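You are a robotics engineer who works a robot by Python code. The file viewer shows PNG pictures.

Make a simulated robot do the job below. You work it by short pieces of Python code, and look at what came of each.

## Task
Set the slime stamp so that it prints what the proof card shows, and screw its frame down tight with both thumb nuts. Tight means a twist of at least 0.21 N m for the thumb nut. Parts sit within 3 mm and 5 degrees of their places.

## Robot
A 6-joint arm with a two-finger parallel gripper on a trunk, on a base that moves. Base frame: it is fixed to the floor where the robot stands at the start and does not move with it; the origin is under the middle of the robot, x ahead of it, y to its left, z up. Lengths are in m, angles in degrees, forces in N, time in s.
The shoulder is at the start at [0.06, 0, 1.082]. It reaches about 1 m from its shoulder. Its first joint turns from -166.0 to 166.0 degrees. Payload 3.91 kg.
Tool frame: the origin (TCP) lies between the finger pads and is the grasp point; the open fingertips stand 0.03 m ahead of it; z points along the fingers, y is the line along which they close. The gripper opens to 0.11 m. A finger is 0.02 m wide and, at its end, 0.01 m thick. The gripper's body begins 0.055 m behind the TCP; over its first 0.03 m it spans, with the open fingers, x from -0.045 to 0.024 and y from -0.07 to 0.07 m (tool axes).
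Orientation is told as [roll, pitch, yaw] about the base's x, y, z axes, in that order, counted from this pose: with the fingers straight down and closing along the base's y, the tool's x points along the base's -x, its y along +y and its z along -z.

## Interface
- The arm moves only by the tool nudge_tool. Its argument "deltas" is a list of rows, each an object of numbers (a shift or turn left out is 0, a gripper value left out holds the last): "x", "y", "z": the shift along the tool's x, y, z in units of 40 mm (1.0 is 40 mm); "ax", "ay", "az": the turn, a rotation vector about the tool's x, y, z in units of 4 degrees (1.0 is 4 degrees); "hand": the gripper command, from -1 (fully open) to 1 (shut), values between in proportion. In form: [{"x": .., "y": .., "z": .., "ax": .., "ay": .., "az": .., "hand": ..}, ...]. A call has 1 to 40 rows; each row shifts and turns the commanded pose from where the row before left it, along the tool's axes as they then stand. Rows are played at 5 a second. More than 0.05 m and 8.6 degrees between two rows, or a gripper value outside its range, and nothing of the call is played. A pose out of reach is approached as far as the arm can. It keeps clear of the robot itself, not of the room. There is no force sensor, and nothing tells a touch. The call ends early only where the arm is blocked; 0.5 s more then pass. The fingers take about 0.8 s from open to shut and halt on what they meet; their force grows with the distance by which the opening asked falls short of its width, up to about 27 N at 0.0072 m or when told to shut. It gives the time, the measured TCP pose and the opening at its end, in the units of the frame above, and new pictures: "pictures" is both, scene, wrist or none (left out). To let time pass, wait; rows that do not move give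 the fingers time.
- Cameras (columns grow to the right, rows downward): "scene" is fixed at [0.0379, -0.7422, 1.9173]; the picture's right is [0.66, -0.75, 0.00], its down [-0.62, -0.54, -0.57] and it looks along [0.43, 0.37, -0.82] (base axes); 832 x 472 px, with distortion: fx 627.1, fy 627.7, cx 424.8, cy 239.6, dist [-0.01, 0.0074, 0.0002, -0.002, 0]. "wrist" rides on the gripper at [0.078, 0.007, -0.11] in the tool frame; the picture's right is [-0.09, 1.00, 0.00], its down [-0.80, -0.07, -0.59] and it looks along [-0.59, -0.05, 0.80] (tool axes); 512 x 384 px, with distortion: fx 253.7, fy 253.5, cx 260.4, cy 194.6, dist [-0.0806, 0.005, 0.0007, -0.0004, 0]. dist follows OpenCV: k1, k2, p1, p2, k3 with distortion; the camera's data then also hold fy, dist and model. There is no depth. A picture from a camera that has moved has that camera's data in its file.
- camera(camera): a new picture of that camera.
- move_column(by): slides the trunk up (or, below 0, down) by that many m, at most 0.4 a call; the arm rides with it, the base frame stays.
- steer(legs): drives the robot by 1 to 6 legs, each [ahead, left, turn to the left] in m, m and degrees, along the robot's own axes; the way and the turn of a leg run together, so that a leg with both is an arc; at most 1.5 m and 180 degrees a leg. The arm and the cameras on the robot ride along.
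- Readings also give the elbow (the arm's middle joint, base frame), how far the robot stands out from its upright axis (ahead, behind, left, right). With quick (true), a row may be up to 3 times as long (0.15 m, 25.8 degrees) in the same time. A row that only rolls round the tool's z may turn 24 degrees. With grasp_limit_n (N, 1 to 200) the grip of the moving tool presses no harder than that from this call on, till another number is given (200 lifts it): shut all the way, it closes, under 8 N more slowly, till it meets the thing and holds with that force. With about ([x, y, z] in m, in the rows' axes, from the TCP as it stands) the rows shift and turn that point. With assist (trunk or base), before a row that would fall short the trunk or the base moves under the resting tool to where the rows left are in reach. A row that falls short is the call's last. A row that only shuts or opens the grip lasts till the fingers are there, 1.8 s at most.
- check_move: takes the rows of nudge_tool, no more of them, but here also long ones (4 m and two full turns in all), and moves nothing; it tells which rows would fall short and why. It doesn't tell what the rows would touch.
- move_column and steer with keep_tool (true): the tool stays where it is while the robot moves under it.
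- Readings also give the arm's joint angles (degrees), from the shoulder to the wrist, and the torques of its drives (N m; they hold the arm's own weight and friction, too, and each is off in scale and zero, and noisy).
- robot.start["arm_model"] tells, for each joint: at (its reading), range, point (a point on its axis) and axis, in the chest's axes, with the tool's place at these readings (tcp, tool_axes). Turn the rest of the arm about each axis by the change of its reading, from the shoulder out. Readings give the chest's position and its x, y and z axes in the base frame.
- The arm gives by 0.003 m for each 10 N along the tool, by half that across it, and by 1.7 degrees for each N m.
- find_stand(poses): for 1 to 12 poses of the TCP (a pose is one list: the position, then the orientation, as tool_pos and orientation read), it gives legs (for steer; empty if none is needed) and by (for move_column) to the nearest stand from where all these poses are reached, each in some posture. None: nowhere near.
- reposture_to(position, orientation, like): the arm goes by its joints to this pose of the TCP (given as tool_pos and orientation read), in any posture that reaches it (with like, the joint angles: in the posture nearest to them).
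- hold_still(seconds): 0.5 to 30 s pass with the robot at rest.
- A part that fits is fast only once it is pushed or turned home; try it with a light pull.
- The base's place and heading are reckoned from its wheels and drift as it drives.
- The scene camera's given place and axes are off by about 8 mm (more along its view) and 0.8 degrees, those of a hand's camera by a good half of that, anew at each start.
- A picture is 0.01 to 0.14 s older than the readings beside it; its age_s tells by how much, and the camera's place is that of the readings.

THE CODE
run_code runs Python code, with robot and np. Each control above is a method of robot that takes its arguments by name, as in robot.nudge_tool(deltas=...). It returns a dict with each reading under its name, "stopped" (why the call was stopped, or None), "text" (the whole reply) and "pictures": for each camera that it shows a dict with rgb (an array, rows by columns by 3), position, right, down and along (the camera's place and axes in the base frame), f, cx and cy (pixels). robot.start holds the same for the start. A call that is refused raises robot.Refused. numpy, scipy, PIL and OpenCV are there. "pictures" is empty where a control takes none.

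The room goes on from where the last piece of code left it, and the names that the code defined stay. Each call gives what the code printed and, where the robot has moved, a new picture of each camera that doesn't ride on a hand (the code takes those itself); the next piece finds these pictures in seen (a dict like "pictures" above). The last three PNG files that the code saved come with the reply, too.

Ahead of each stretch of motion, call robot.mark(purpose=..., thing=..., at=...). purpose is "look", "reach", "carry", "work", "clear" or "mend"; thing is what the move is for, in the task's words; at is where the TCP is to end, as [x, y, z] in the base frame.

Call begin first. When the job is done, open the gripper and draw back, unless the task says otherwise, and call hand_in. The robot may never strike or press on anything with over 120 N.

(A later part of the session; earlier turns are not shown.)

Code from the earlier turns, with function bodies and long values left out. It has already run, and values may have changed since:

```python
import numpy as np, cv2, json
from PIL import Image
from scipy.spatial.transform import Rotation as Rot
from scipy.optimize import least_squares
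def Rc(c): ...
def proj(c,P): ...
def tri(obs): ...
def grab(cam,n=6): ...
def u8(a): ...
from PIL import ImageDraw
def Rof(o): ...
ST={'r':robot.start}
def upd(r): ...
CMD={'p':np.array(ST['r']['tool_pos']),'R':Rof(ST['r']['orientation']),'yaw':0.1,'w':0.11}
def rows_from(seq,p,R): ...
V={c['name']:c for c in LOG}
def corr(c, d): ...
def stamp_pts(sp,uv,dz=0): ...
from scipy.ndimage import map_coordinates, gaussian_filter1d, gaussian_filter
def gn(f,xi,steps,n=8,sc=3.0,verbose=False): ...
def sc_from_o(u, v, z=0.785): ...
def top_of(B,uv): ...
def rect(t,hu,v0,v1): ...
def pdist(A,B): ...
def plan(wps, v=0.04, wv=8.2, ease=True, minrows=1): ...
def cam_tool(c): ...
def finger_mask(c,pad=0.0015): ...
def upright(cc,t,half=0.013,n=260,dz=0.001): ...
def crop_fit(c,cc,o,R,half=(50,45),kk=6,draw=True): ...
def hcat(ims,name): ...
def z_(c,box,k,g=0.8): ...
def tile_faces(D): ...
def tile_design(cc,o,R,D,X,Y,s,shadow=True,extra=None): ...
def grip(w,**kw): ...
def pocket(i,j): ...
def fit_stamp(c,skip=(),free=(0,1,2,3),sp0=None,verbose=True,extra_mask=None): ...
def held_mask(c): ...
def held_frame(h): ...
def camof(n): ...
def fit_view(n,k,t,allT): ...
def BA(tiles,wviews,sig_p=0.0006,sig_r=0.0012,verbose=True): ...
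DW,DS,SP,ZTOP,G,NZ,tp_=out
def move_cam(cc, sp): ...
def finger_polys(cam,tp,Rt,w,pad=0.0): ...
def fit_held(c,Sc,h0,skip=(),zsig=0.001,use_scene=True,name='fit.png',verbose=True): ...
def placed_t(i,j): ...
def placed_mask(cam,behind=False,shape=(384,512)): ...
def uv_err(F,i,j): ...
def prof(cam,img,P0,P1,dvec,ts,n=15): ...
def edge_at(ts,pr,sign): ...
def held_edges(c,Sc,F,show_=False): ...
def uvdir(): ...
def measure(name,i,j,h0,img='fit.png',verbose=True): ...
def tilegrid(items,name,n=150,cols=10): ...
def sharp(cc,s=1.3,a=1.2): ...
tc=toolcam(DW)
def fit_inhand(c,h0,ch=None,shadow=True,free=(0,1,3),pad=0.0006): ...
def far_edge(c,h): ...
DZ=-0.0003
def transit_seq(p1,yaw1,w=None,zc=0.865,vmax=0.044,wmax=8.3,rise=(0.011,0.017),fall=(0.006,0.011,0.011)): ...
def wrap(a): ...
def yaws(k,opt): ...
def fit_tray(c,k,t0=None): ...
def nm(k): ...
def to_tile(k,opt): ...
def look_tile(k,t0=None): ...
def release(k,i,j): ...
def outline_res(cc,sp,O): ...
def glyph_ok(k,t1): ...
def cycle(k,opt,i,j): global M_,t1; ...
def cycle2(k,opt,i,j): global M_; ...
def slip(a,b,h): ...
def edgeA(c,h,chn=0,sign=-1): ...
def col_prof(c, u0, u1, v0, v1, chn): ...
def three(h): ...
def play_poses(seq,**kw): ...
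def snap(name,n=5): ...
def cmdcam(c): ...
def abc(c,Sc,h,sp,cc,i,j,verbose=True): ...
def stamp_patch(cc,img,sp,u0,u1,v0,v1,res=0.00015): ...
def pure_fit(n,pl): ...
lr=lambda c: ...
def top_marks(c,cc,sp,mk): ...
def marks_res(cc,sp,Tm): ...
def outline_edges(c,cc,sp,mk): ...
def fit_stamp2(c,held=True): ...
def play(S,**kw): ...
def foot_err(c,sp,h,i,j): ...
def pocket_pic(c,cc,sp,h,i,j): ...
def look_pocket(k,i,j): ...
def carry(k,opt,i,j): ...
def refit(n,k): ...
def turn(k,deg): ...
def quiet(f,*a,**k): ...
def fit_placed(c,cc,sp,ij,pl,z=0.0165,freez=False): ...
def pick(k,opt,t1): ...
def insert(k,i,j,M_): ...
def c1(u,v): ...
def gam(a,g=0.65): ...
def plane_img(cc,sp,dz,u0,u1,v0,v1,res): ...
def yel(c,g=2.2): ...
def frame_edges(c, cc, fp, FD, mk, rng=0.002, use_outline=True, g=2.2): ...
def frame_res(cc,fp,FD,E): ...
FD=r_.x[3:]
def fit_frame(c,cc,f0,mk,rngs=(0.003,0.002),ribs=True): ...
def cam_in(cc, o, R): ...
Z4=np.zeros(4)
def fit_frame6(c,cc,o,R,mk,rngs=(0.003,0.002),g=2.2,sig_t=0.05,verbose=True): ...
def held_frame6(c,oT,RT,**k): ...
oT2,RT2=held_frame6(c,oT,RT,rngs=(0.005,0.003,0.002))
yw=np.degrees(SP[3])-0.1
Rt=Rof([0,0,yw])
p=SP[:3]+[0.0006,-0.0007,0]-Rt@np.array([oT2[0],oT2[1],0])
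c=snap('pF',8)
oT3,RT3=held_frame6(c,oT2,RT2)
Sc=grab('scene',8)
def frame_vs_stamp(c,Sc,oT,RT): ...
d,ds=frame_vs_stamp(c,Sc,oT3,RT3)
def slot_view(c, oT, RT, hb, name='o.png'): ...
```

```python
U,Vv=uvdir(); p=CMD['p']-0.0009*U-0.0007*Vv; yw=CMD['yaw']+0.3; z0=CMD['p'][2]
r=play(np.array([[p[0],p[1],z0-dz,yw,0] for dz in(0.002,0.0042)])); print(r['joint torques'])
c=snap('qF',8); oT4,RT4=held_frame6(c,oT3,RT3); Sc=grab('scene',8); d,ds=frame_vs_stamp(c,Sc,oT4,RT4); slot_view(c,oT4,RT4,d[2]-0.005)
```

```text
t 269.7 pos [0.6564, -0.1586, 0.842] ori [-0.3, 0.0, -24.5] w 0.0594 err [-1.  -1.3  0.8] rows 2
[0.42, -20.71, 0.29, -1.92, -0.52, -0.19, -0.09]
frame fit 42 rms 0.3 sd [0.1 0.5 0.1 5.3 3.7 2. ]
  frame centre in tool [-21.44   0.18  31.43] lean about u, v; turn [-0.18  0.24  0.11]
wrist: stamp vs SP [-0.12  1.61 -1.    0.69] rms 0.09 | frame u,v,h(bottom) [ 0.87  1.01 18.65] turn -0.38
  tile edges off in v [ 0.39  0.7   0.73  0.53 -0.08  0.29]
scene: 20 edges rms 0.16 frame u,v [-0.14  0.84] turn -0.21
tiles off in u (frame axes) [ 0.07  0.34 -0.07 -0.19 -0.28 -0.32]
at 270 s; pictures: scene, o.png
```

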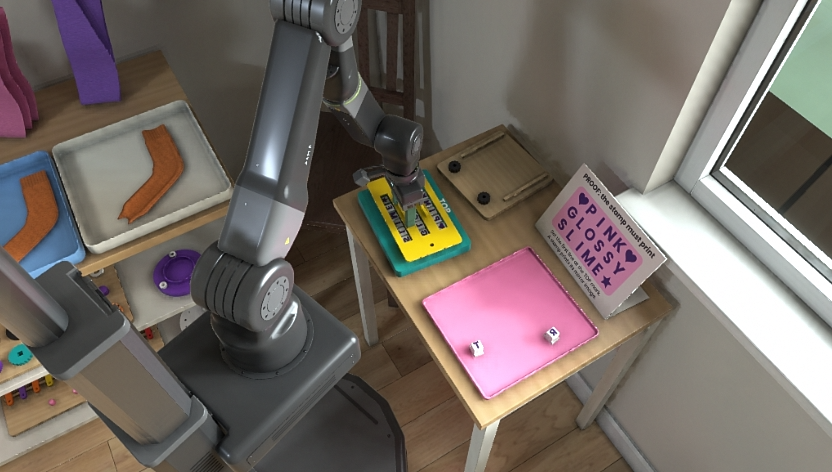

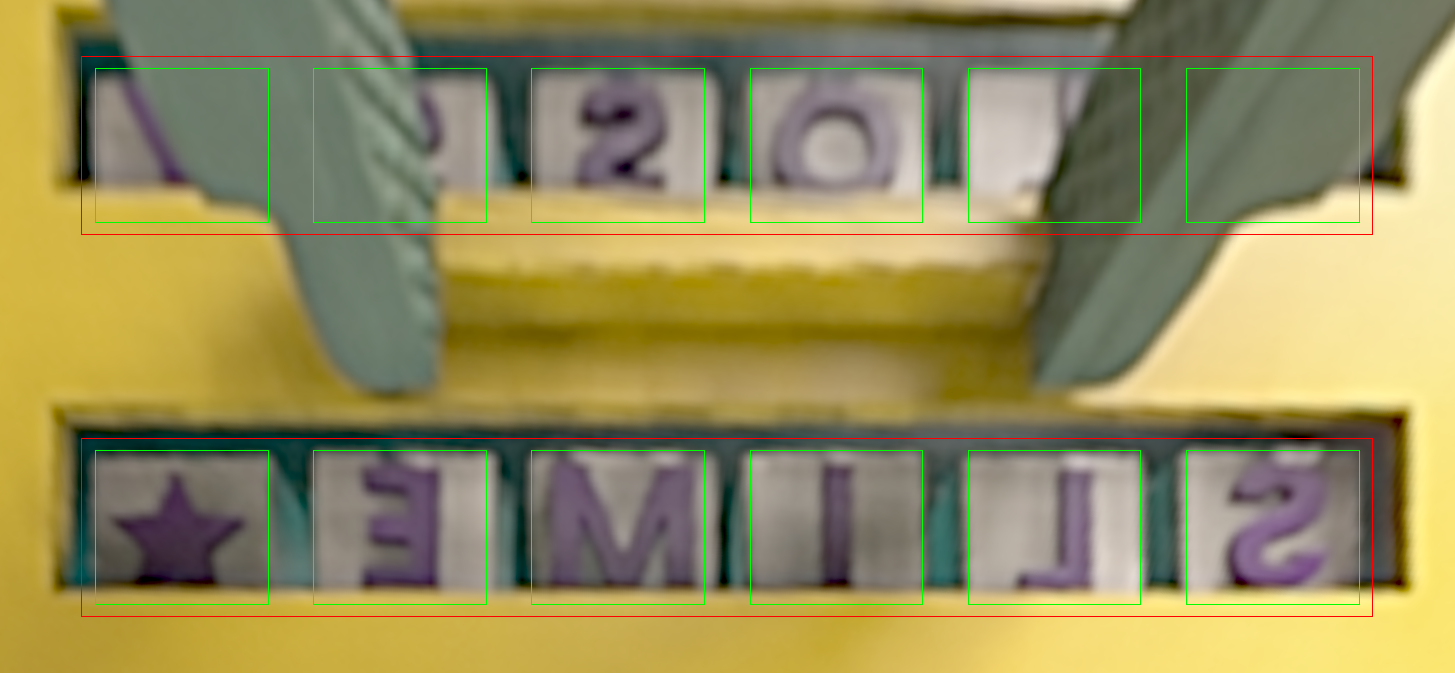

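```python
p=CMD['p']-0.0004*Vv; yw=CMD['yaw']+0.2; z0=CMD['p'][2]; q0=np.array(ST['r']['joint torques'])
r=play(np.array([[p[0],p[1],z0-dz,yw,0] for dz in(0.001,0.003,0.005,0.0075,0.010)])); dq=np.array(r['joint torques'])-q0; print(dq)
c=snap('rF',6); oT5,RT5=held_frame6(c,oT4,RT4)
lean=np.degrees(Rot.from_matrix(RT4.T@RT5).magnitude())
if abs(dq[1])<1.5 and lean<0.8 and abs(oT5[2]-oT4[2])<0.0006:
    r=play(np.array([[p[0],p[1],z0-dz,yw,0] for dz in(0.013,0.016,0.018,0.0192)])); print(np.array(r['joint torques'])-q0)
    c=snap('sF',6); oT5,RT5=held_frame6(c,oT5,RT5); Sc=grab('scene',8); d,ds=frame_vs_stamp(c,Sc,oT5,RT5)
z_(c,(0,0,512,270),3,0.7).save('w.png')
```

```text
t 271.0 pos [0.6555, -0.1578, 0.8306] ori [0.1, 0.0, -24.3] w 0.0594 err [-1.5 -0.7 -0.6] rows 5
[-0.65 -0.75 -0.02  0.18 -0.1   0.01  0.08]
frame fit 41 rms 0.21 sd [0.1 0.6 0.1 6.3 3.7 2.1]
  frame centre in tool [-21.44   0.32  31.46] lean about u, v; turn [-0.22  0.16  0.06]
t 272.0 pos [0.6569, -0.157, 0.8236] ori [0.0, 0.0, -24.3] w 0.0594 err [-0.1  0.1  1.6] rows 4
[-0.38 -0.22 -0.04  0.26 -0.14 -0.07 -0.02]
frame fit 38 rms 0.46 sd [0.1 0.6 0.1 6.  3.7 2.4]
  frame centre in tool [-21.34  -1.67  31.25] lean about u, v; turn [-0.22  1.27  0.03]
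wrist: stamp vs SP [-0.61  0.69 -1.46  0.6 ] rms 0.11 | frame u,v,h(bottom) [1.61 0.59 0.08] turn -0.17
  tile edges off in v [0.56 0.71 0.71 0.49 0.03 0.59]
scene: 19 edges rms 0.21 frame u,v [-0.27  0.2 ] turn 0.13
at 272 s; pictures: scene, w.png
```

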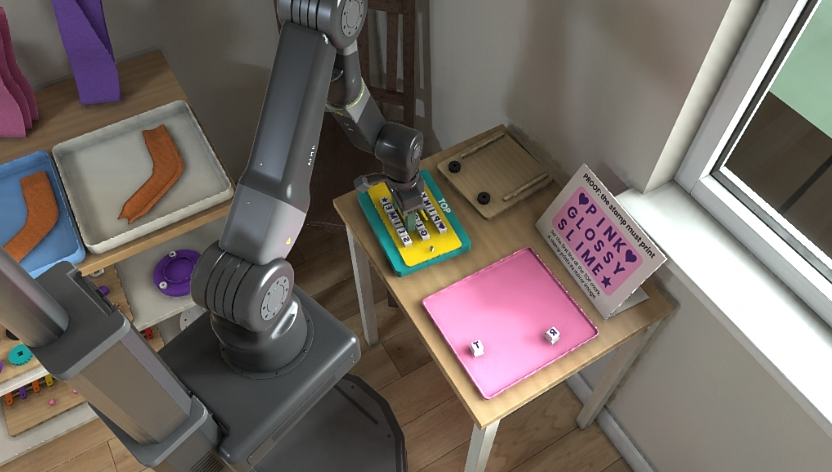

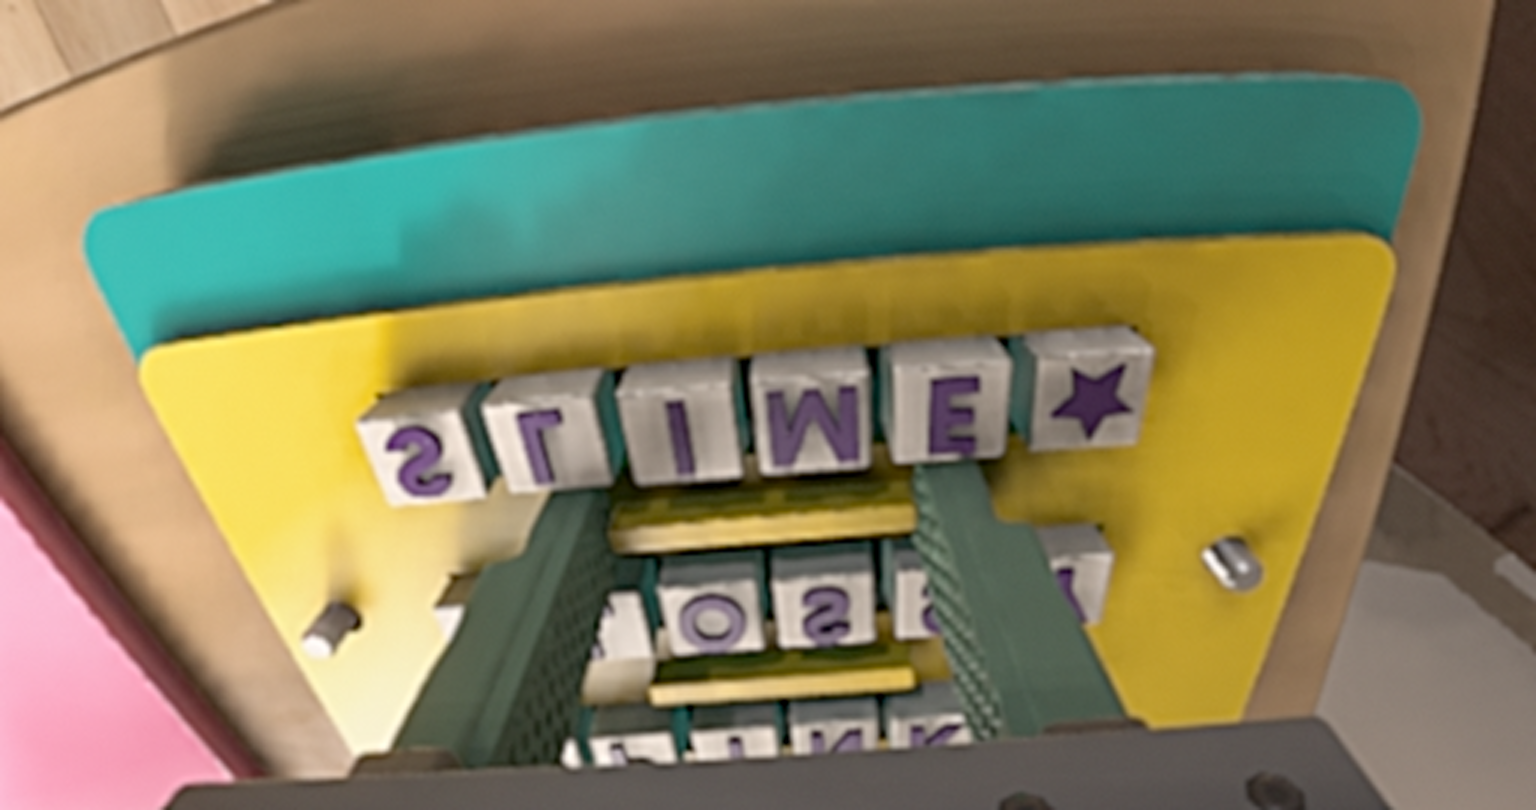

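```python
def readcam(c):
    # camera from the mean of the noisy readings and the command
    cc=cmdcam(c); o=dict(cc); e=((c['tp']+c['read'])/2-c['cmd'][0]-[0,0,DZ]); o['position']=cc['position']+0.75*e; return o
def hole_centre(c,cc,P,r=0.0075):
    res=0.0002; sp=np.r_[P,0]; im=plane_img(cc,sp,0,-r,r,-r,r,res).mean(2); n=im.shape[0]; yy,xx=np.mgrid[:n,:n]; rr=np.hypot(xx-n/2,yy-n/2)*res
    ring=np.median(im[(rr>0.0058)&(rr<0.0072)]); lo=np.percentile(im,5); m=(im<(ring+lo)/2)&(rr<0.0065)
    pts=np.c_[xx[m],yy[m]].astype(np.float32); (cx,cy),rad=cv2.minEnclosingCircle(pts)
    Q=stamp_pts(sp,[(-r+cx*res,r-cy*res)])[0]; return proj(cc,Q)[0],rad*res*2
NUT={'L':np.array([0.8623,-0.1368,0.784]),'R':np.array([0.8315,-0.2501,0.784])}; items=[]
for k,P in NUT.items():
    ob=[]
    for n in['hF','gF1','lF','pK','iK','pH2','pG','pE','pL2','pN','pH1','pP','pstar','pS3']:
        cc=readcam(V[n]); q=(P-cc['position'])@Rc(cc).T; uv=proj(cc,P)[0]
        if q[2]<0.03 or np.hypot(q[0],q[1])>1.2*q[2] or not(12<uv[0]<500 and 12<uv[1]<240) or not finger_mask(V[n])[int(uv[1]),int(uv[0])]: continue
        uv,dia=hole_centre(V[n],cc,P); ob.append((cc,uv)); print(k,n,round(dia*1000,1),end='; ')
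    Q,e=tri(ob); NUT[k]=Q; print('\n',k,Q.round(4),[a.tolist() for a in e])
for n,k in[('gF1','R'),('lF','R'),('pK','L'),('pH2','R'),('pK','R')]:
    cc=readcam(V[n]); a=gam(plane_img(sharp(cc),np.r_[NUT[k],0],0,-0.03,0.03,-0.03,0.03,0.0002)); im=Image.fromarray(u8(a)); d=ImageDraw.Draw(im)
    for rad in(0.004,0.015): d.ellipse([150-rad/0.0002,150-rad/0.0002,150+rad/0.0002,150+rad/0.0002],outline=(255,0,0))
    v=(cc['position']-NUT[k]); print(n,k,'tan',np.round(v[:2]/v[2],2)); items.append(im)
hcat(items,'z.png')
c=V['sF']; cc=cmdcam(c); ims=[]
for s in(-1,1):
    sp=SP.copy(); sp[:3]+=[-0.0004,0.0012,-0.0014]; P=stamp_pts(sp,[(s*0.1,0)])[0]; u,v=np.round(proj(cc,P+[0,0,0.008])[0]).astype(int); box=(u-22,v-22,u+22,v+22); im=z_(c,box,12,0.8); d=ImageDraw.Draw(im)
    for h in(0.005,0.015):
        a=np.linspace(0,6.3,40); d.line([tuple(q) for q in (proj(cc,P+np.c_[0.0035*np.cos(a),0.0035*np.sin(a),np.full(40,h)])-box[:2]+.5)*12],fill=(255,0,0))
    ims.append(im)
hcat(ims,'s.png')
```

```text
L pK 8.3; L iK 8.3; L pH1 8.0; L pstar 7.9; L pS3 7.9; 
 L [ 0.8616 -0.1381  0.7839] [[-0.1, -0.2], [-1.4, 0.1], [-0.8, 0.2], [0.1, 0.1], [-0.1, 0.0]]
R hF 8.3; R gF1 8.5; R lF 8.4; R pK 7.7; R iK 7.6; R pH2 8.1; R pN 7.9; R pH1 8.0; R pP 8.0; 
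 R [ 0.8309 -0.2507  0.7846] [[-1.0, 1.2], [-2.2, 1.5], [-0.6, 0.6], [-0.7, -0.7], [-1.7, -0.5], [-0.8, 0.9], [0.6, 1.9], [-0.3, 0.4], [0.4, 0.6]]
gF1 R tan [0.16 0.44]
lF R tan [0.14 0.39]
pK L tan [-0.59  0.35]
pH2 R tan [-0.66  0.51]
pK R tan [-0.4   1.08]
at 272 s; pictures: z.png, s.png
```

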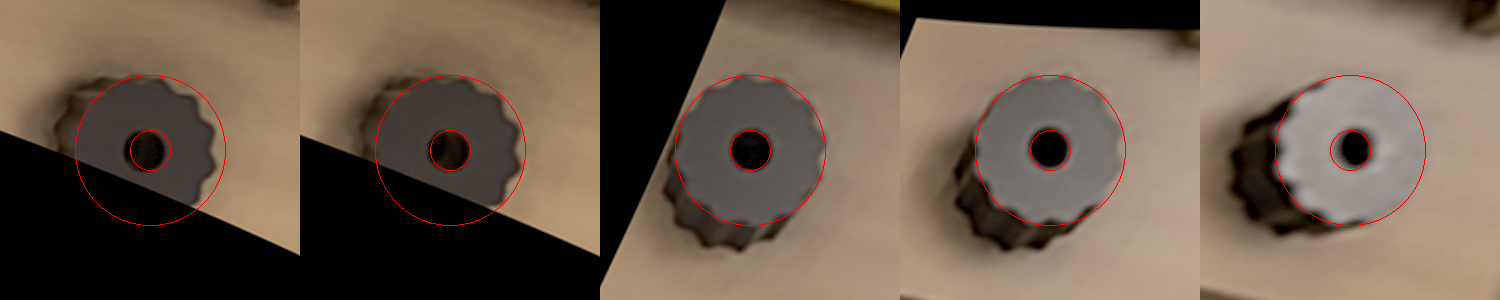

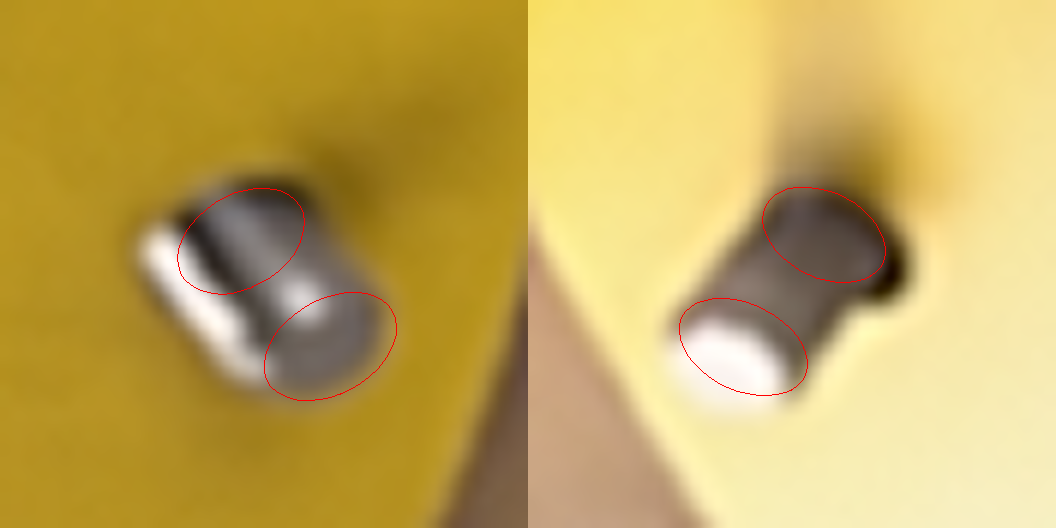

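```python
robot.mark(purpose='clear',thing='frame',at=[float(CMD['p'][0]),float(CMD['p'][1]),0.85])
grip(0.068)
P=NUT['L']; ZN=0.806
robot.mark(purpose='reach',thing='thumb nut',at=[float(P[0]),float(P[1]),ZN])
r=play(transit_seq([P[0],P[1],0.833],65.0,0.040,zc=0.858,rise=(0.009,0.015),fall=(0.011,)))
c=snap('hNL',8); cc=cmdcam(c)
def nut_profile(cc,P,rs,n=180):
    a=np.arange(n)*2*np.pi/n; pts=P+np.stack([rs[:,None]*np.cos(a),rs[:,None]*np.sin(a),np.zeros((len(rs),n))],-1)
    uv=proj(cc,pts.reshape(-1,3)); return a,uv.reshape(len(rs),n,2)
def fit_hole(c,cc,P,r0=0.0041):
    # the dark hole's rim in the nut's top face
    g=(np.clip(c['rgb'].mean(2),0,255)/255.)**1.3; P=P.copy()
    for w in(0.003,0.002,0.0015):
        rs=np.linspace(r0-w,r0+w,31); a,uv=nut_profile(cc,P,rs,48); pr=map_coordinates(g,[uv[...,1],uv[...,0]],order=3)
        e=np.array([edge_at(rs,pr[:,k],1) if (pr[-1,k]-pr[:,k].min())>0.004 else np.nan for k in range(48)]); m=np.isfinite(e); wt=(pr[-1]-pr.min(0))[m]; wt=np.clip(wt/np.median(wt),0,1)
        r_=least_squares(lambda x:wt*(e[m]-x[2]-x[0]*np.cos(a[m])-x[1]*np.sin(a[m]))/0.0001,[0,0,r0],x_scale=0.001,loss='soft_l1'); P[:2]+=r_.x[:2]; r0=r_.x[2]
    return P,r0,r_.fun.std()*0.1
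def flute_phase(c,cc,P):
    rs=np.linspace(0.0138,0.0148,5); a,uv=nut_profile(cc,P,rs,360); g=c['rgb'][...,0]; pr=map_coordinates(g,[uv[...,1],uv[...,0]],order=1).mean(0)
    v=cc['position']-P; far=np.cos(a-np.arctan2(v[1],v[0]))<-0.1; pr=pr-gaussian_filter1d(pr,15,mode='wrap')
    return np.degrees(np.angle(np.sum((pr*np.exp(12j*a))[far]))/12)%30   # heading of the hollows
def nut_pic(c,cc,P,name=None,half=0.03):
    res=0.00015; a=gam(plane_img(sharp(cc),np.r_[P,0],0,-half,half,-half,half,res)); im=Image.fromarray(u8(a)); d=ImageDraw.Draw(im); m=half/res
    for rad in(0.004,0.015): d.ellipse([m-rad/res,m-rad/res,m+rad/res,m+rad/res],outline=(255,0,0))
    return im
Pn,rh,e=fit_hole(c,cc,np.r_[P[:2],0.7842]); ph=flute_phase(c,cc,Pn); print(((Pn-P)*1000).round(2),rh*2000,e,'hollows at',ph,'read-cmd',((c['tp']-CMD['p'])*1000).round(1))
hcat([z_(c,(150,70,370,230),3,0.7),nut_pic(c,cc,Pn)],'z.png')
```

```text
grip t 272.7 pos [0.6571, -0.1585, 0.8227] w 0.0682
t 276.6 pos [0.8618, -0.1408, 0.8347] ori [0.2, 0.2, 64.8] w 0.0405 err [ 0.2 -2.7  1.7] rows 17
[-0.96  1.39  0.27] 8.313922040043352 0.07649590962188885 hollows at 22.638879693771425 read-cmd [ 0.1 -2.2  1.9]
at 277 s; pictures: scene, z.png
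```

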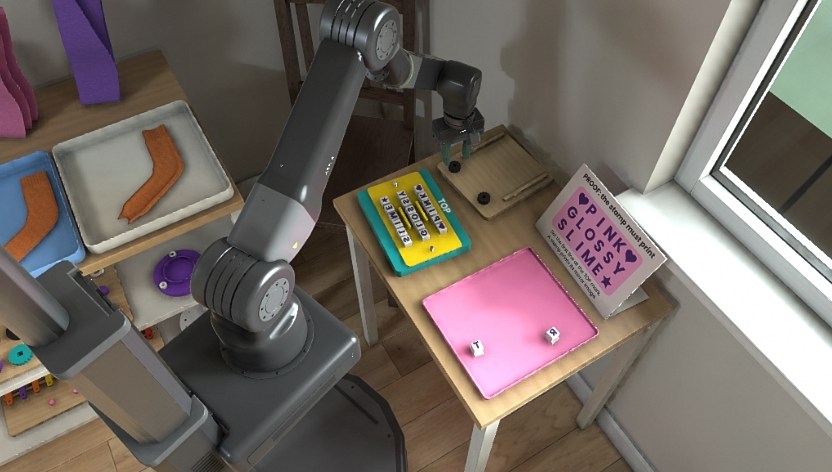

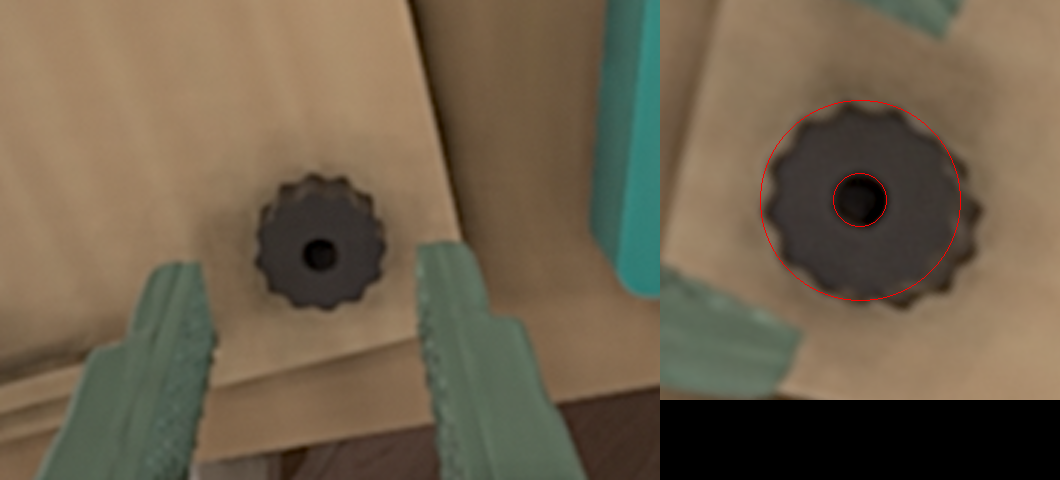

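```python
Pn,rh,e=fit_hole(c,cc,np.r_[Pn[:2],0.7828]); yw=52.6; p0=CMD['p'].copy(); y0=CMD['yaw']; ZN=0.805
robot.mark(purpose='reach',thing='thumb nut',at=[float(Pn[0]),float(Pn[1]),ZN])
r0=play(np.array([[*(p0[:2]+(Pn[:2]-p0[:2])*s),z,y0+(yw-y0)*s,0.040] for s,z in[(0.5,0.828),(1,0.820),(1,0.811),(1,ZN)]])); print(r0['joint torques'])
r=grip(0.0); print(r['joint torques'])
c=snap('gNL',8); cc=cmdcam(c); ez=np.mean([r0['tool_pos'][2],r['tool_pos'][2],c['tp'][2]])-ZN; NZT=ZN+ez-0.7843; print('ez',ez*1000,'nut top at tool z',NZT*1000)
def nut_in_hand(c,z,x0=0.0):
    cc=cmdcam(c); P0=c['cmd'][0]+[0,0,DZ]+c['cmdR']@np.array([x0,0,z]); P,rh,e=fit_hole(c,cc,P0); h=c['cmdR'].T@(P-c['cmd'][0]-[0,0,DZ])
    print('  nut in tool',(h*1000).round(2),'hole',round(rh*2000,2),'rms',round(e,2)); return h,P,cc
hN,P_,cc=nut_in_hand(c,NZT)
hcat([z_(c,(150,70,370,230),3,0.6),nut_pic(c,cc,P_)],'z.png')
def chk(p,yaws_):
    seq=[(np.array(p),Rof([0,0,y]),None) for y in yaws_]; return robot.check_move(deltas=rows_from(seq,CMD['p'],CMD['R']))['text']
for s in(-1,1):
    P=stamp_pts(SP,[(s*0.1,0)])[0]; print(s,chk([P[0],P[1],0.83],[110,165,120,60,0,-60,-120,-150]))
```

```text
t 277.7 pos [0.8611, -0.1373, 0.8052] ori [0.1, -0.1, 52.3] w 0.0405 err [ 0.1 -1.2  0.2] rows 4
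[0.44, -27.89, 0.14, -5.42, -0.81, -0.14, -0.1]
grip t 278.4 pos [0.8606, -0.1369, 0.8054] w 0.0281
[0.14, -28.03, 0.31, -5.33, -0.82, -0.06, -0.08]
ez -0.00742636295636423 nut top at tool z 20.692573637043687
  nut in tool [ 0.55  0.05 20.69] hole 8.54 rms 0.12
-1 every row is in reach
1 every row is in reach
at 278 s; pictures: scene, z.png
```

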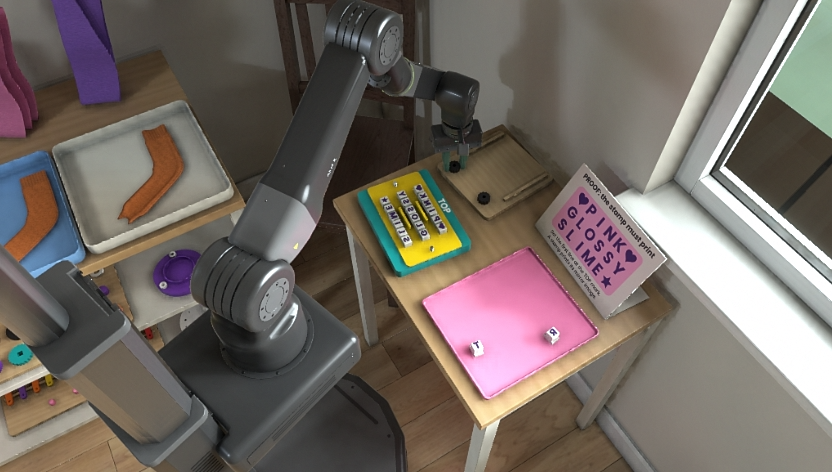

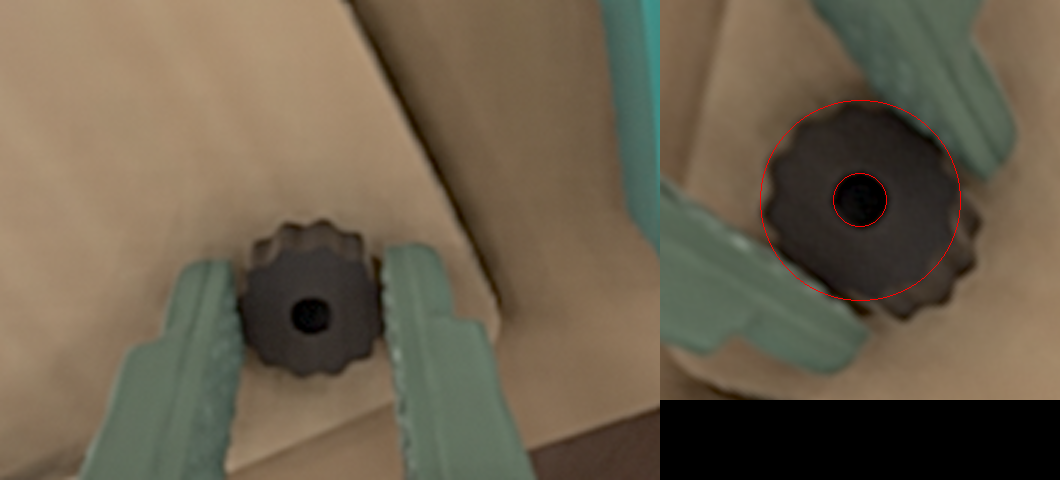

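```python
STUD={s:stamp_pts(SP,[(s*0.1,0)])[0]+[0,0,0.015] for s in(-1,1)}
def over_stud(s,yw,hN,off):
    P=STUD[s]; p=P+off-Rof([0,0,yw])@np.array([hN[0],hN[1],0]); p[2]=P[2]+0.027+0.012+hN[2]
    robot.mark(purpose='carry',thing='thumb nut',at=[float(p[0]),float(p[1]),float(p[2]-0.029)])
    return play(transit_seq(p,yw,zc=0.868,rise=(0.010,0.018),fall=(0.004,)))
r=over_stud(-1,185.0,hN,np.array([0.0003,-0.0003,0]))
c=snap('pNL',8); h2,P_,cc=nut_in_hand(c,NZT); z_(c,(0,0,512,270),3,0.7).save('w.png')
Sc=grab('scene',8); Image.fromarray(u8(Sc['rgb'][140:230,360:450])).resize((720,720),Image.BICUBIC).save('s.png')
```

```text
t 283.2 pos [0.7171, -0.0764, 0.8622] ori [0.2, 0.0, -175.1] w 0.0281 err [-0.5 -0.9  0.7] rows 22
  nut in tool [-0.14  0.06 20.69] hole 7.33 rms 0.29
at 283 s; pictures: scene, w.png, s.png
```

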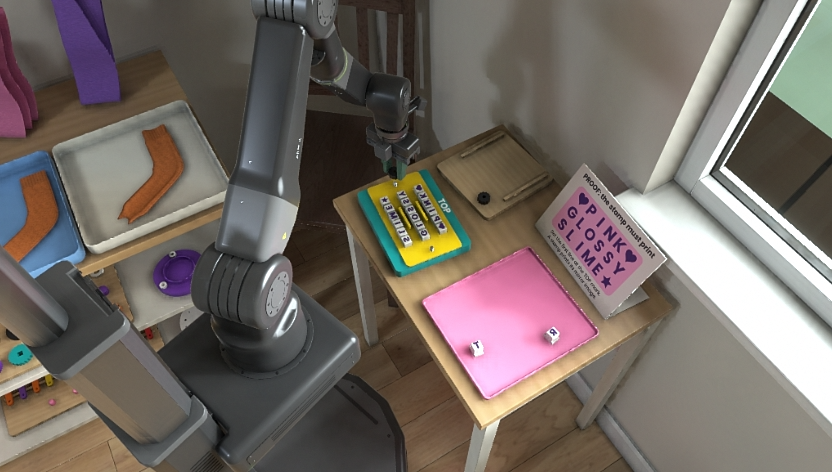

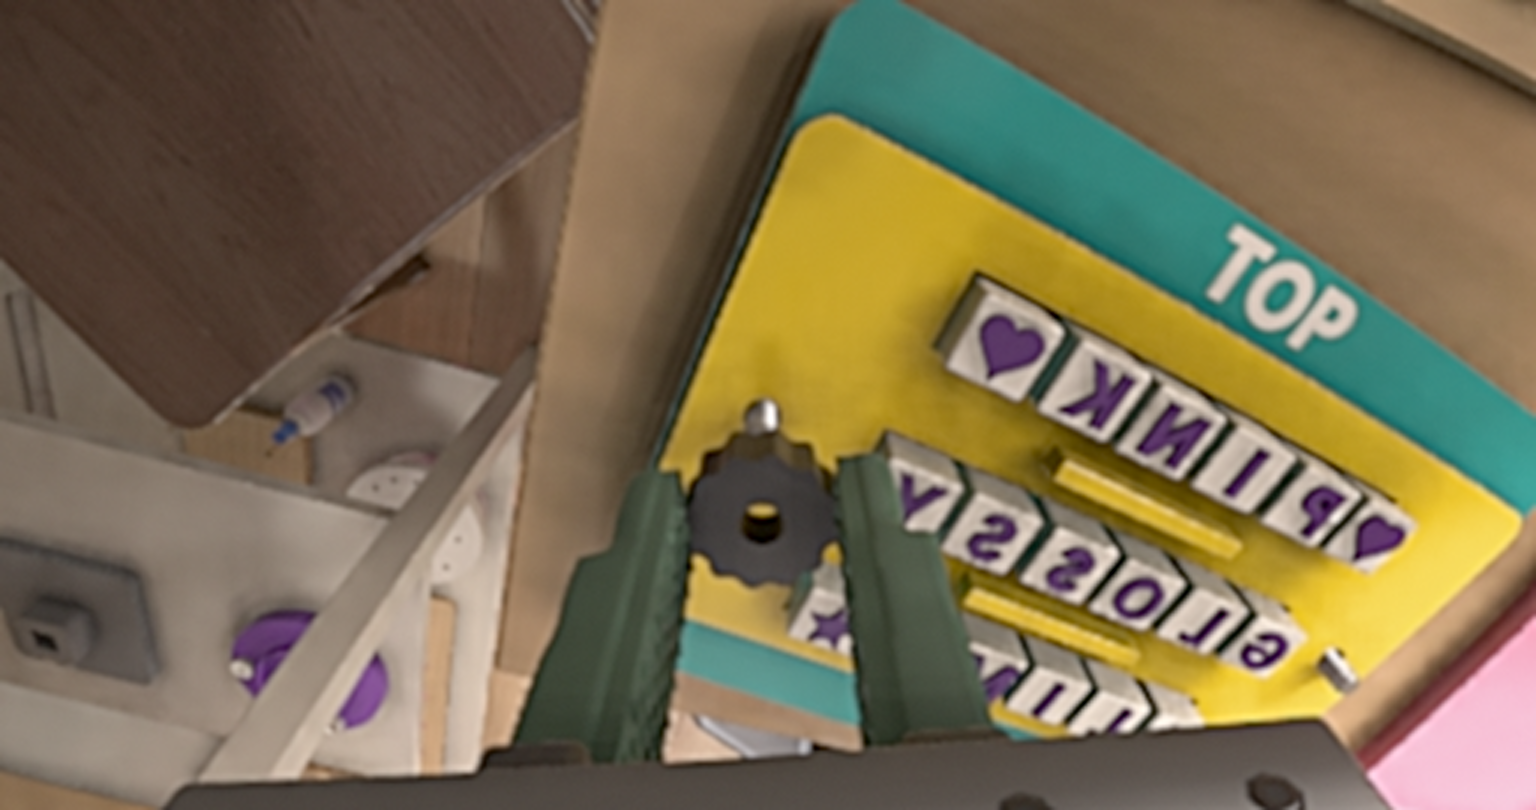

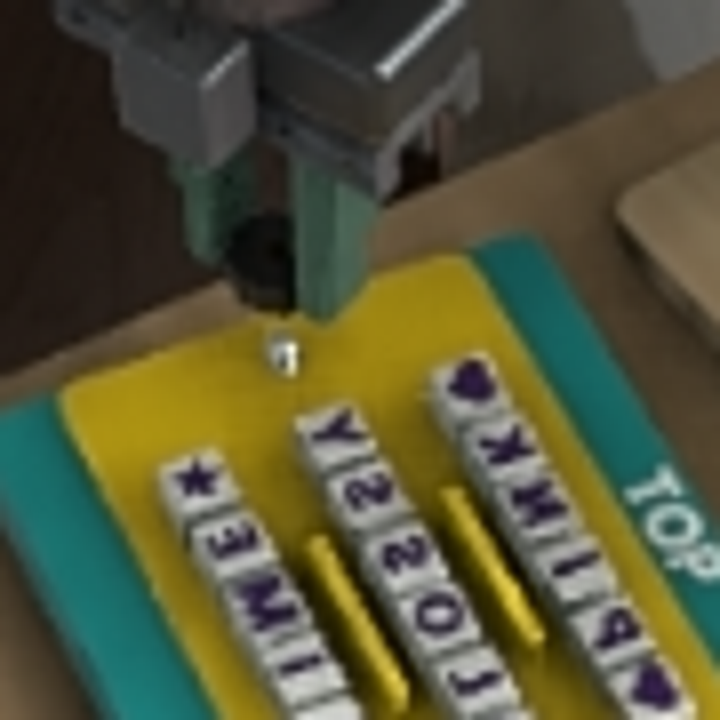

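```python
FO=np.array([0.0,0.0,0.0053,0.0])   # frame against stamp: u, v, top height, turn
def frame_of(sp,fo): return np.r_[stamp_pts(sp,[fo[:2]],fo[2])[0],sp[3]+fo[3]]
def fit_assembly(c,free_frame=False,verbose=True,sp0=None):
    cc=cmdcam(c); mk=finger_mask(c,0.002)&placed_mask(cc); m=np.ones_like(mk); cv2.circle(m,(254,165),40,0,-1); mk&=m
    sp=SP.copy() if sp0 is None else sp0.copy(); s0=sp.copy(); fo=FO.copy()
    for rng in(0.004,0.003,0.002):
        mf=np.zeros_like(mk); f_=frame_of(sp,fo); t=np.linspace(-1,1,15); ring=np.vstack([np.c_[t,-np.ones(15)],np.c_[np.ones(15),t],np.c_[-t,np.ones(15)],np.c_[-np.ones(15),-t]])*FD[2:]
        P_=stamp_pts(f_,ring); q=(P_-cc['position'])@Rc(cc).T; okp=np.hypot(q[:,0],q[:,1])<1.7*q[:,2]
        cv2.fillPoly(mf,[np.round(proj(cc,P_[okp])).astype(np.int32)],1)
        ms=mk&(1-mf); O=outline_edges(c,cc,sp,ms); Tm=top_marks(c,cc,sp,ms); E=frame_edges(c,cc,f_,FD,mk,rng); E=E[E[:,0]>=2]
        sE=np.where(E[:,5]>0,0.0008,0.0003); sO=np.where(((cc['position']-sp[:3])@np.array([np.sin(sp[3]),-np.cos(sp[3]),0])*O[:,0]>0.12)|((cc['position']-sp[:3])@np.array([np.cos(sp[3]),np.sin(sp[3]),0])*O[:,1]>0.09),0.001,0.0004)
        mr=lambda x:marks_res(cc,x,Tm)-np.tile([-0.00035,-0.00015],len(Tm))
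        def f(x): return np.r_[outline_res(cc,x[:4],O)/sO,mr(x[:4])/0.0004,frame_res(cc,frame_of(x[:4],x[4:]),FD,E)/sE,(x[:3]-s0[:3])/0.003,(x[3]-s0[3])/0.01,(x[4:]-FO)/(np.array([0.0005,0.0005,0.0005,0.004])*(1 if free_frame else 0.1))]
        r_=least_squares(f,np.r_[sp,fo],x_scale=0.001,loss='soft_l1'); sp,fo=r_.x[:4],r_.x[4:]
    rm=lambda a:round(float(np.sqrt((a**2).mean()))*1000,2) if len(a) else None
    if verbose: print('  assembly: outl',len(O),'TOP',len(Tm),'frame',len(E),'rms',rm(outline_res(cc,sp,O)),rm(mr(sp)),rm(frame_res(cc,frame_of(sp,fo),FD,E)),'vs SP',((sp-SP)*[1000,1000,1000,57.3]).round(2),'frame',(fo*[1000,1000,1000,57.3]).round(2))
    return sp,fo,cc
sp,fo,cc=fit_assembly(c,True)
def stud_pic(c,cc,sp,s):
    P=stamp_pts(sp,[(s*0.1,0)])[0]; u,v=np.round(proj(cc,P+[0,0,0.01])[0]).astype(int); box=(u-20,v-18,u+20,v+22); im=z_(c,box,12,0.8); d=ImageDraw.Draw(im); a=np.linspace(0,6.3,40)
    for h in(0.0053,0.015): d.line([tuple(q) for q in (proj(cc,P+np.c_[0.004*np.cos(a),0.004*np.sin(a),np.full(40,h)])-box[:2]+.5)*12],fill=(255,0,0))
    return im
hcat([stud_pic(c,cc,sp,-1),stud_pic(c,cc,sp,1),nut_pic(c,cc,CMD['p']+[0,0,DZ]+CMD['R']@hN)],'z.png')
dN=CMD['p']+[0,0,DZ]+CMD['R']@(hN+[0,0,0.012])-stamp_pts(sp,[(-0.1,0)],0.015)[0]; print('nut bottom minus stud top: xyz',(dN*1000).round(2),'tool axes',(CMD['R'].T@dN*1000).round(2))
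```

```text
assembly: outl 7 TOP 3 frame 18 rms 0.07 0.09 0.08 vs SP [ 0.28  0.18 -0.26  0.23] frame [-0.38  0.87  3.88 -0.02]
nut bottom minus stud top: xyz [ 0.38 -0.65 26.96] tool axes [  0.32   0.68 -26.96]
at 283 s; pictures: z.png
```

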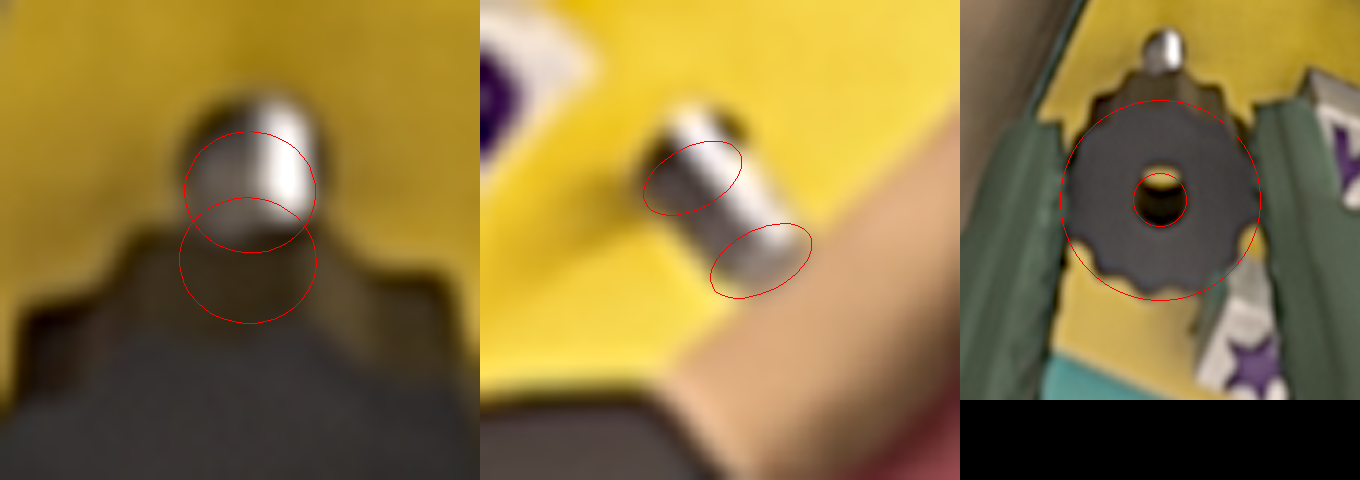

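```python
FO=np.array([-0.0003,0.0008,0.004,0.0])
def nut_off(c,s,hN,verbose=True):
    sp,fo,cc=fit_assembly(c,verbose=verbose); dN=CMD['p']+[0,0,DZ]+CMD['R']@(hN+[0,0,0.012])-stamp_pts(sp,[(s*0.1,0)],0.015)[0]
    print('  nut bottom minus stud top',(dN*1000).round(2)); return dN,sp
p=CMD['p']-0.7*np.r_[dN[:2],0]; zt=CMD['p'][2]-dN[2]
r=play(np.array([[p[0],p[1],zt+z,CMD['yaw'],0] for z in(0.020,0.011,0.005,0.0025)])); print(r['joint torques'])
c=snap('qNL',6); dN,sp=nut_off(c,-1,hN)
```

```text
t 284.3 pos [0.7178, -0.0768, 0.8377] ori [0.1, 0.1, -175.2] w 0.0281 err [ 0.4 -1.7  0.7] rows 4
[-0.16, -23.24, 0.2, -3.21, -0.68, -0.17, -0.01]
  assembly: outl 3 TOP 3 frame 15 rms 0.12 0.26 0.34 vs SP [-0.02  0.29  0.68  0.39] frame [-0.29  0.81  4.01 -0.  ]
  nut bottom minus stud top [ 0.68 -0.42  1.55]
at 284 s; pictures: scene
```

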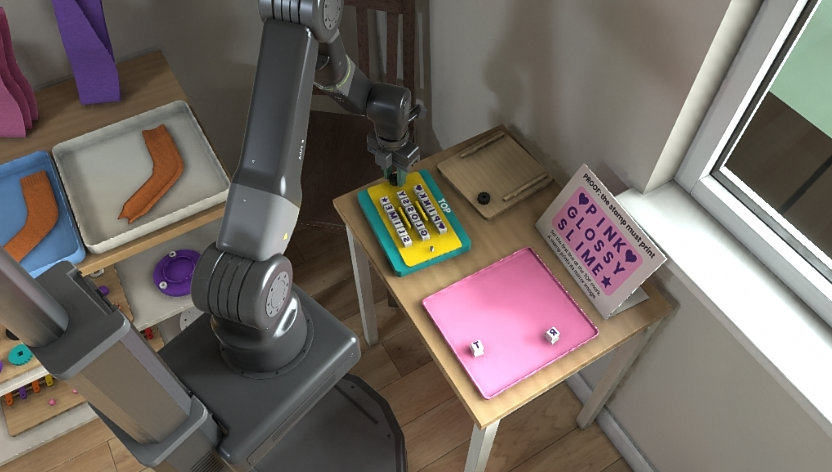

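```python
p=CMD['p']-0.7*np.r_[dN[:2],0]; q0=np.array(ST['r']['joint torques']); z=CMD['p'][2]; zt=z-0.002
robot.mark(purpose='carry',thing='thumb nut',at=[float(p[0]),float(p[1]),float(z-0.005)])
r=play(np.array([[p[0],p[1],z-dz,CMD['yaw'],0] for dz in(0.001,0.0025,0.004)])); dq=np.array(r['joint torques'])-q0; print(dq.round(2))
for n in range(3):
    if dq[1]>1.0: break
    r=play(np.array([[p[0],p[1],CMD['p'][2]-0.0015,CMD['yaw'],0]])); dq=np.array(r['joint torques'])-q0; print(dq.round(2))
c=snap('sNL',6); dN,sp=nut_off(c,-1,hN); Sc=grab('scene',8)
hcat([z_(V['qNL'],(205,115,305,215),5,0.6),z_(c,(205,115,305,215),5,0.6),Image.fromarray(u8(gam(Sc['rgb'][165:200,378:413]))).resize((500,500),Image.BICUBIC)],'z.png')
```

```text
t 285.2 pos [0.7162, -0.0756, 0.8327] ori [0.1, 0.0, -175.2] w 0.0281 err [-0.7 -0.8 -0.3] rows 3
[ 0.59  0.   -0.08 -0.35  0.03 -0.01 -0.07]
t 285.7 pos [0.7166, -0.0759, 0.8324] ori [0.1, 0.1, -175.2] w 0.0281 err [-0.3 -1.1  0.9] rows 1
[ 0.51  0.21  0.11 -0.29  0.04 -0.03 -0.09]
t 286.2 pos [0.7171, -0.0758, 0.8304] ori [0.1, 0.1, -175.2] w 0.0281 err [ 0.2 -1.   0.4] rows 1
[ 0.4  -0.1   0.01 -0.17  0.02 -0.03 -0.06]
t 286.9 pos [0.7161, -0.0762, 0.8293] ori [0.1, 0.1, -175.2] w 0.0278 err [-0.8 -1.4  0.8] rows 1
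[ 0.25 -1.27  0.11 -0.13 -0.14  0.03 -0.02]
  assembly: outl 3 TOP 3 frame 13 rms 0.12 0.23 0.37 vs SP [0.17 0.22 1.08 0.47] frame [-0.29  0.81  4.01 -0.  ]
  nut bottom minus stud top [ 0.14 -0.11 -7.35]
at 287 s; pictures: scene, z.png
```

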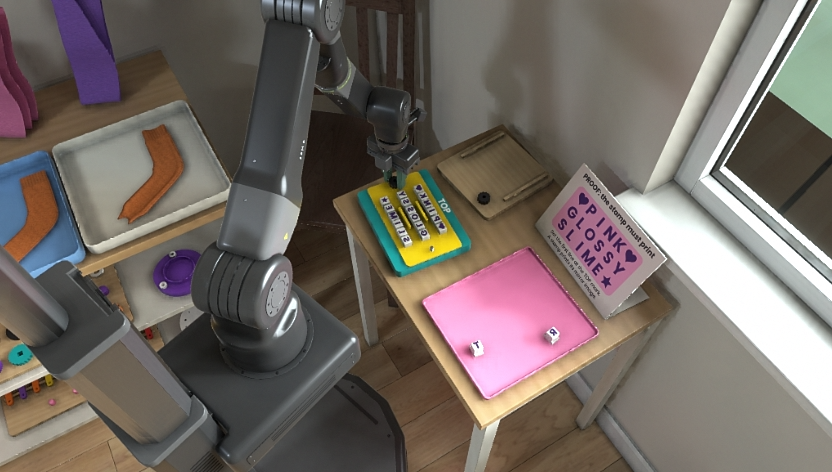

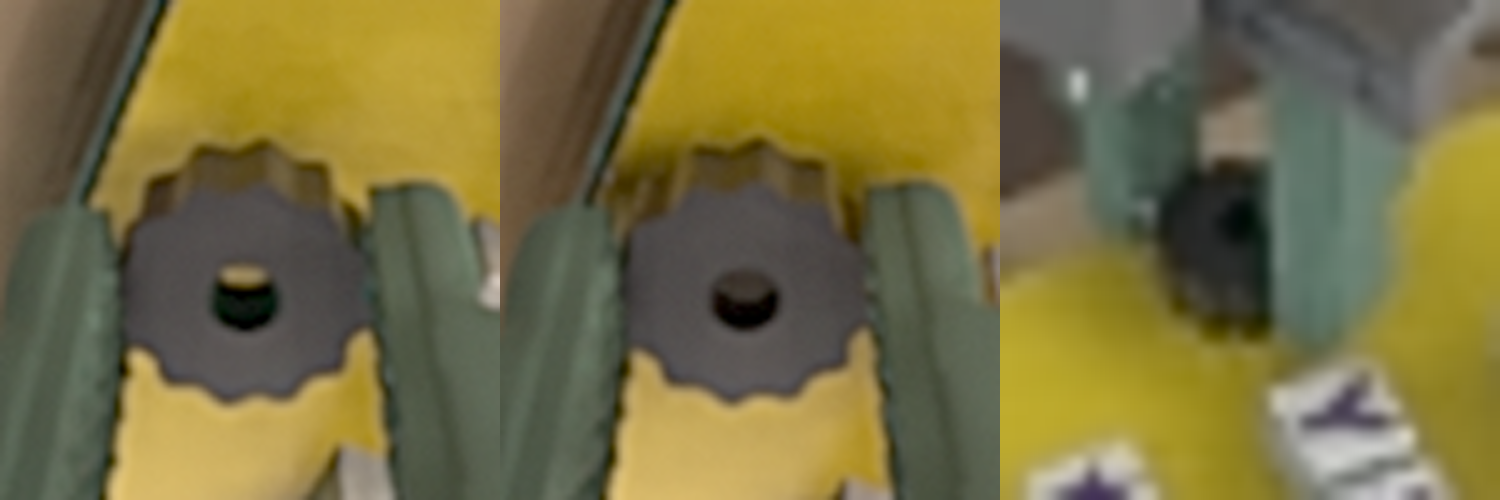

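```python
def roll(total,step=24.0,ease=True,quiet_=False,**kw):
    n=int(np.ceil(abs(total)/step-1e-6)); st=np.ones(n)
    if ease and n>=4: n+=1; st=np.r_[0.5,np.ones(n-2),0.5]
    d=st/st.sum()*total; rows=[{'az':float(-a/4)} for a in d]   # total: change of yaw seen from above
    r=upd(robot.nudge_tool(deltas=rows,**kw)); CMD['yaw']+=total; CMD['R']=Rof([0,0,CMD['yaw']])
    if not quiet_: print('t',r['time'],'yaw cmd',round(CMD['yaw'],1),'lag',round(wrap(r['orientation'][2]-CMD['yaw']),1),'err',np.round((np.array(r['tool_pos'])-CMD['p'])*1000,1),'w',r['width'],'tq',r['joint torques'])
    if r.get('stopped'): raise RuntimeError('stopped')
    return r
def nut_state(name,s,hN):
    c=snap(name,5); sp,fo,cc=fit_assembly(c); P0=CMD['p']+[0,0,DZ]+CMD['R']@hN; S_=stamp_pts(sp,[(s*0.1,0)])[0]
    ph=flute_phase(c,cc,P0); print('  tool axis off stud',((CMD['p']-S_)[:2]*1000).round(2),'nut top above stamp (if not slid)',round((P0[2]-sp[2])*1000,2),'flutes vs hand',round((ph-CMD['yaw']+15)%30-15,1))
    return c,sp,cc
robot.mark(purpose='work',thing='thumb nut',at=[float(a) for a in CMD['p']])
print(ST['r']['joint torques'])
c,sp,cc=nut_state('n0',-1,hN)
r=roll(-110,grasp_limit_n=14); c1_,sp,cc=nut_state('n1',-1,hN)
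hcat([z_(c,(205,115,305,215),5,0.6),z_(c1_,(205,115,305,215),5,0.6)],'z.png')
```

```text
[0.09, -24.51, 0.31, -3.34, -0.82, -0.14, -0.03]
  assembly: outl 3 TOP 3 frame 13 rms 0.12 0.23 0.37 vs SP [0.17 0.21 1.03 0.46] frame [-0.29  0.81  4.01 -0.  ]
  tool axis off stud [-0.42 -0.1 ] nut top above stamp (if not slid) 19.71 flutes vs hand 2.0
t 288.4 yaw cmd 75.0 lag -0.2 err [-0.5 -1.2  0.5] w 0.0275 tq [0.45, -23.37, 0.33, -3.81, -0.72, -0.12, -0.07]
  assembly: outl 8 TOP 0 frame 9 rms 0.2 None 0.1 vs SP [-0.74  0.32 -0.25  0.23] frame [-0.3   0.82  4.   -0.  ]
  tool axis off stud [ 0.11 -0.04] nut top above stamp (if not slid) 20.98 flutes vs hand 5.3
at 288 s; pictures: scene, z.png
```

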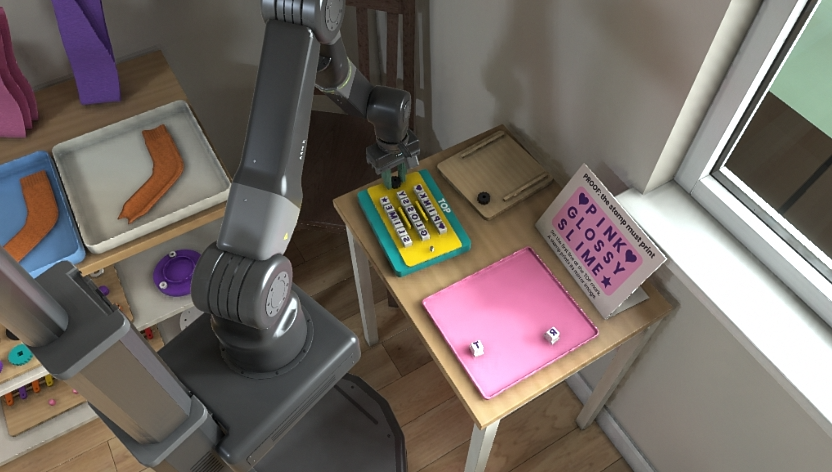

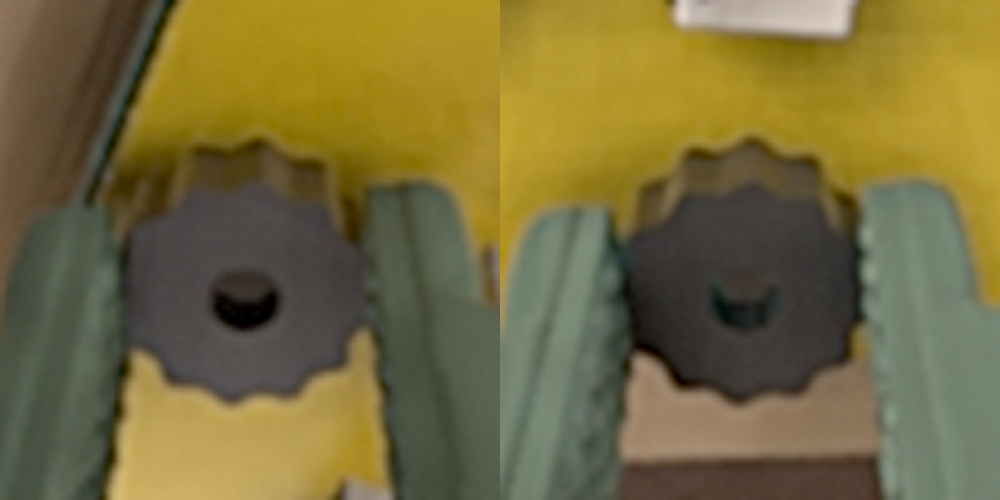

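```python
r=roll(-210); c2,sp,cc=nut_state('n2',-1,hN)
hcat([z_(c1_,(205,115,305,215),5,0.6),z_(c2,(205,115,305,215),5,0.6),z_(c2,(0,0,512,270),1.5,0.7)],'z.png')
```

```text
t 290.7 yaw cmd -135.0 lag 0.1 err [ 0.2 -1.1 -1.5] w 0.0275 tq [-0.01, -24.9, 0.18, -3.82, -0.93, -0.31, -0.03]
  assembly: outl 5 TOP 2 frame 9 rms 0.15 0.18 0.34 vs SP [-0.63  0.41  0.92 -0.11] frame [-0.31  0.79  4.    0.  ]
  tool axis off stud [-0.53  0.12] nut top above stamp (if not slid) 19.82 flutes vs hand 5.6
at 291 s; pictures: scene, z.png
```

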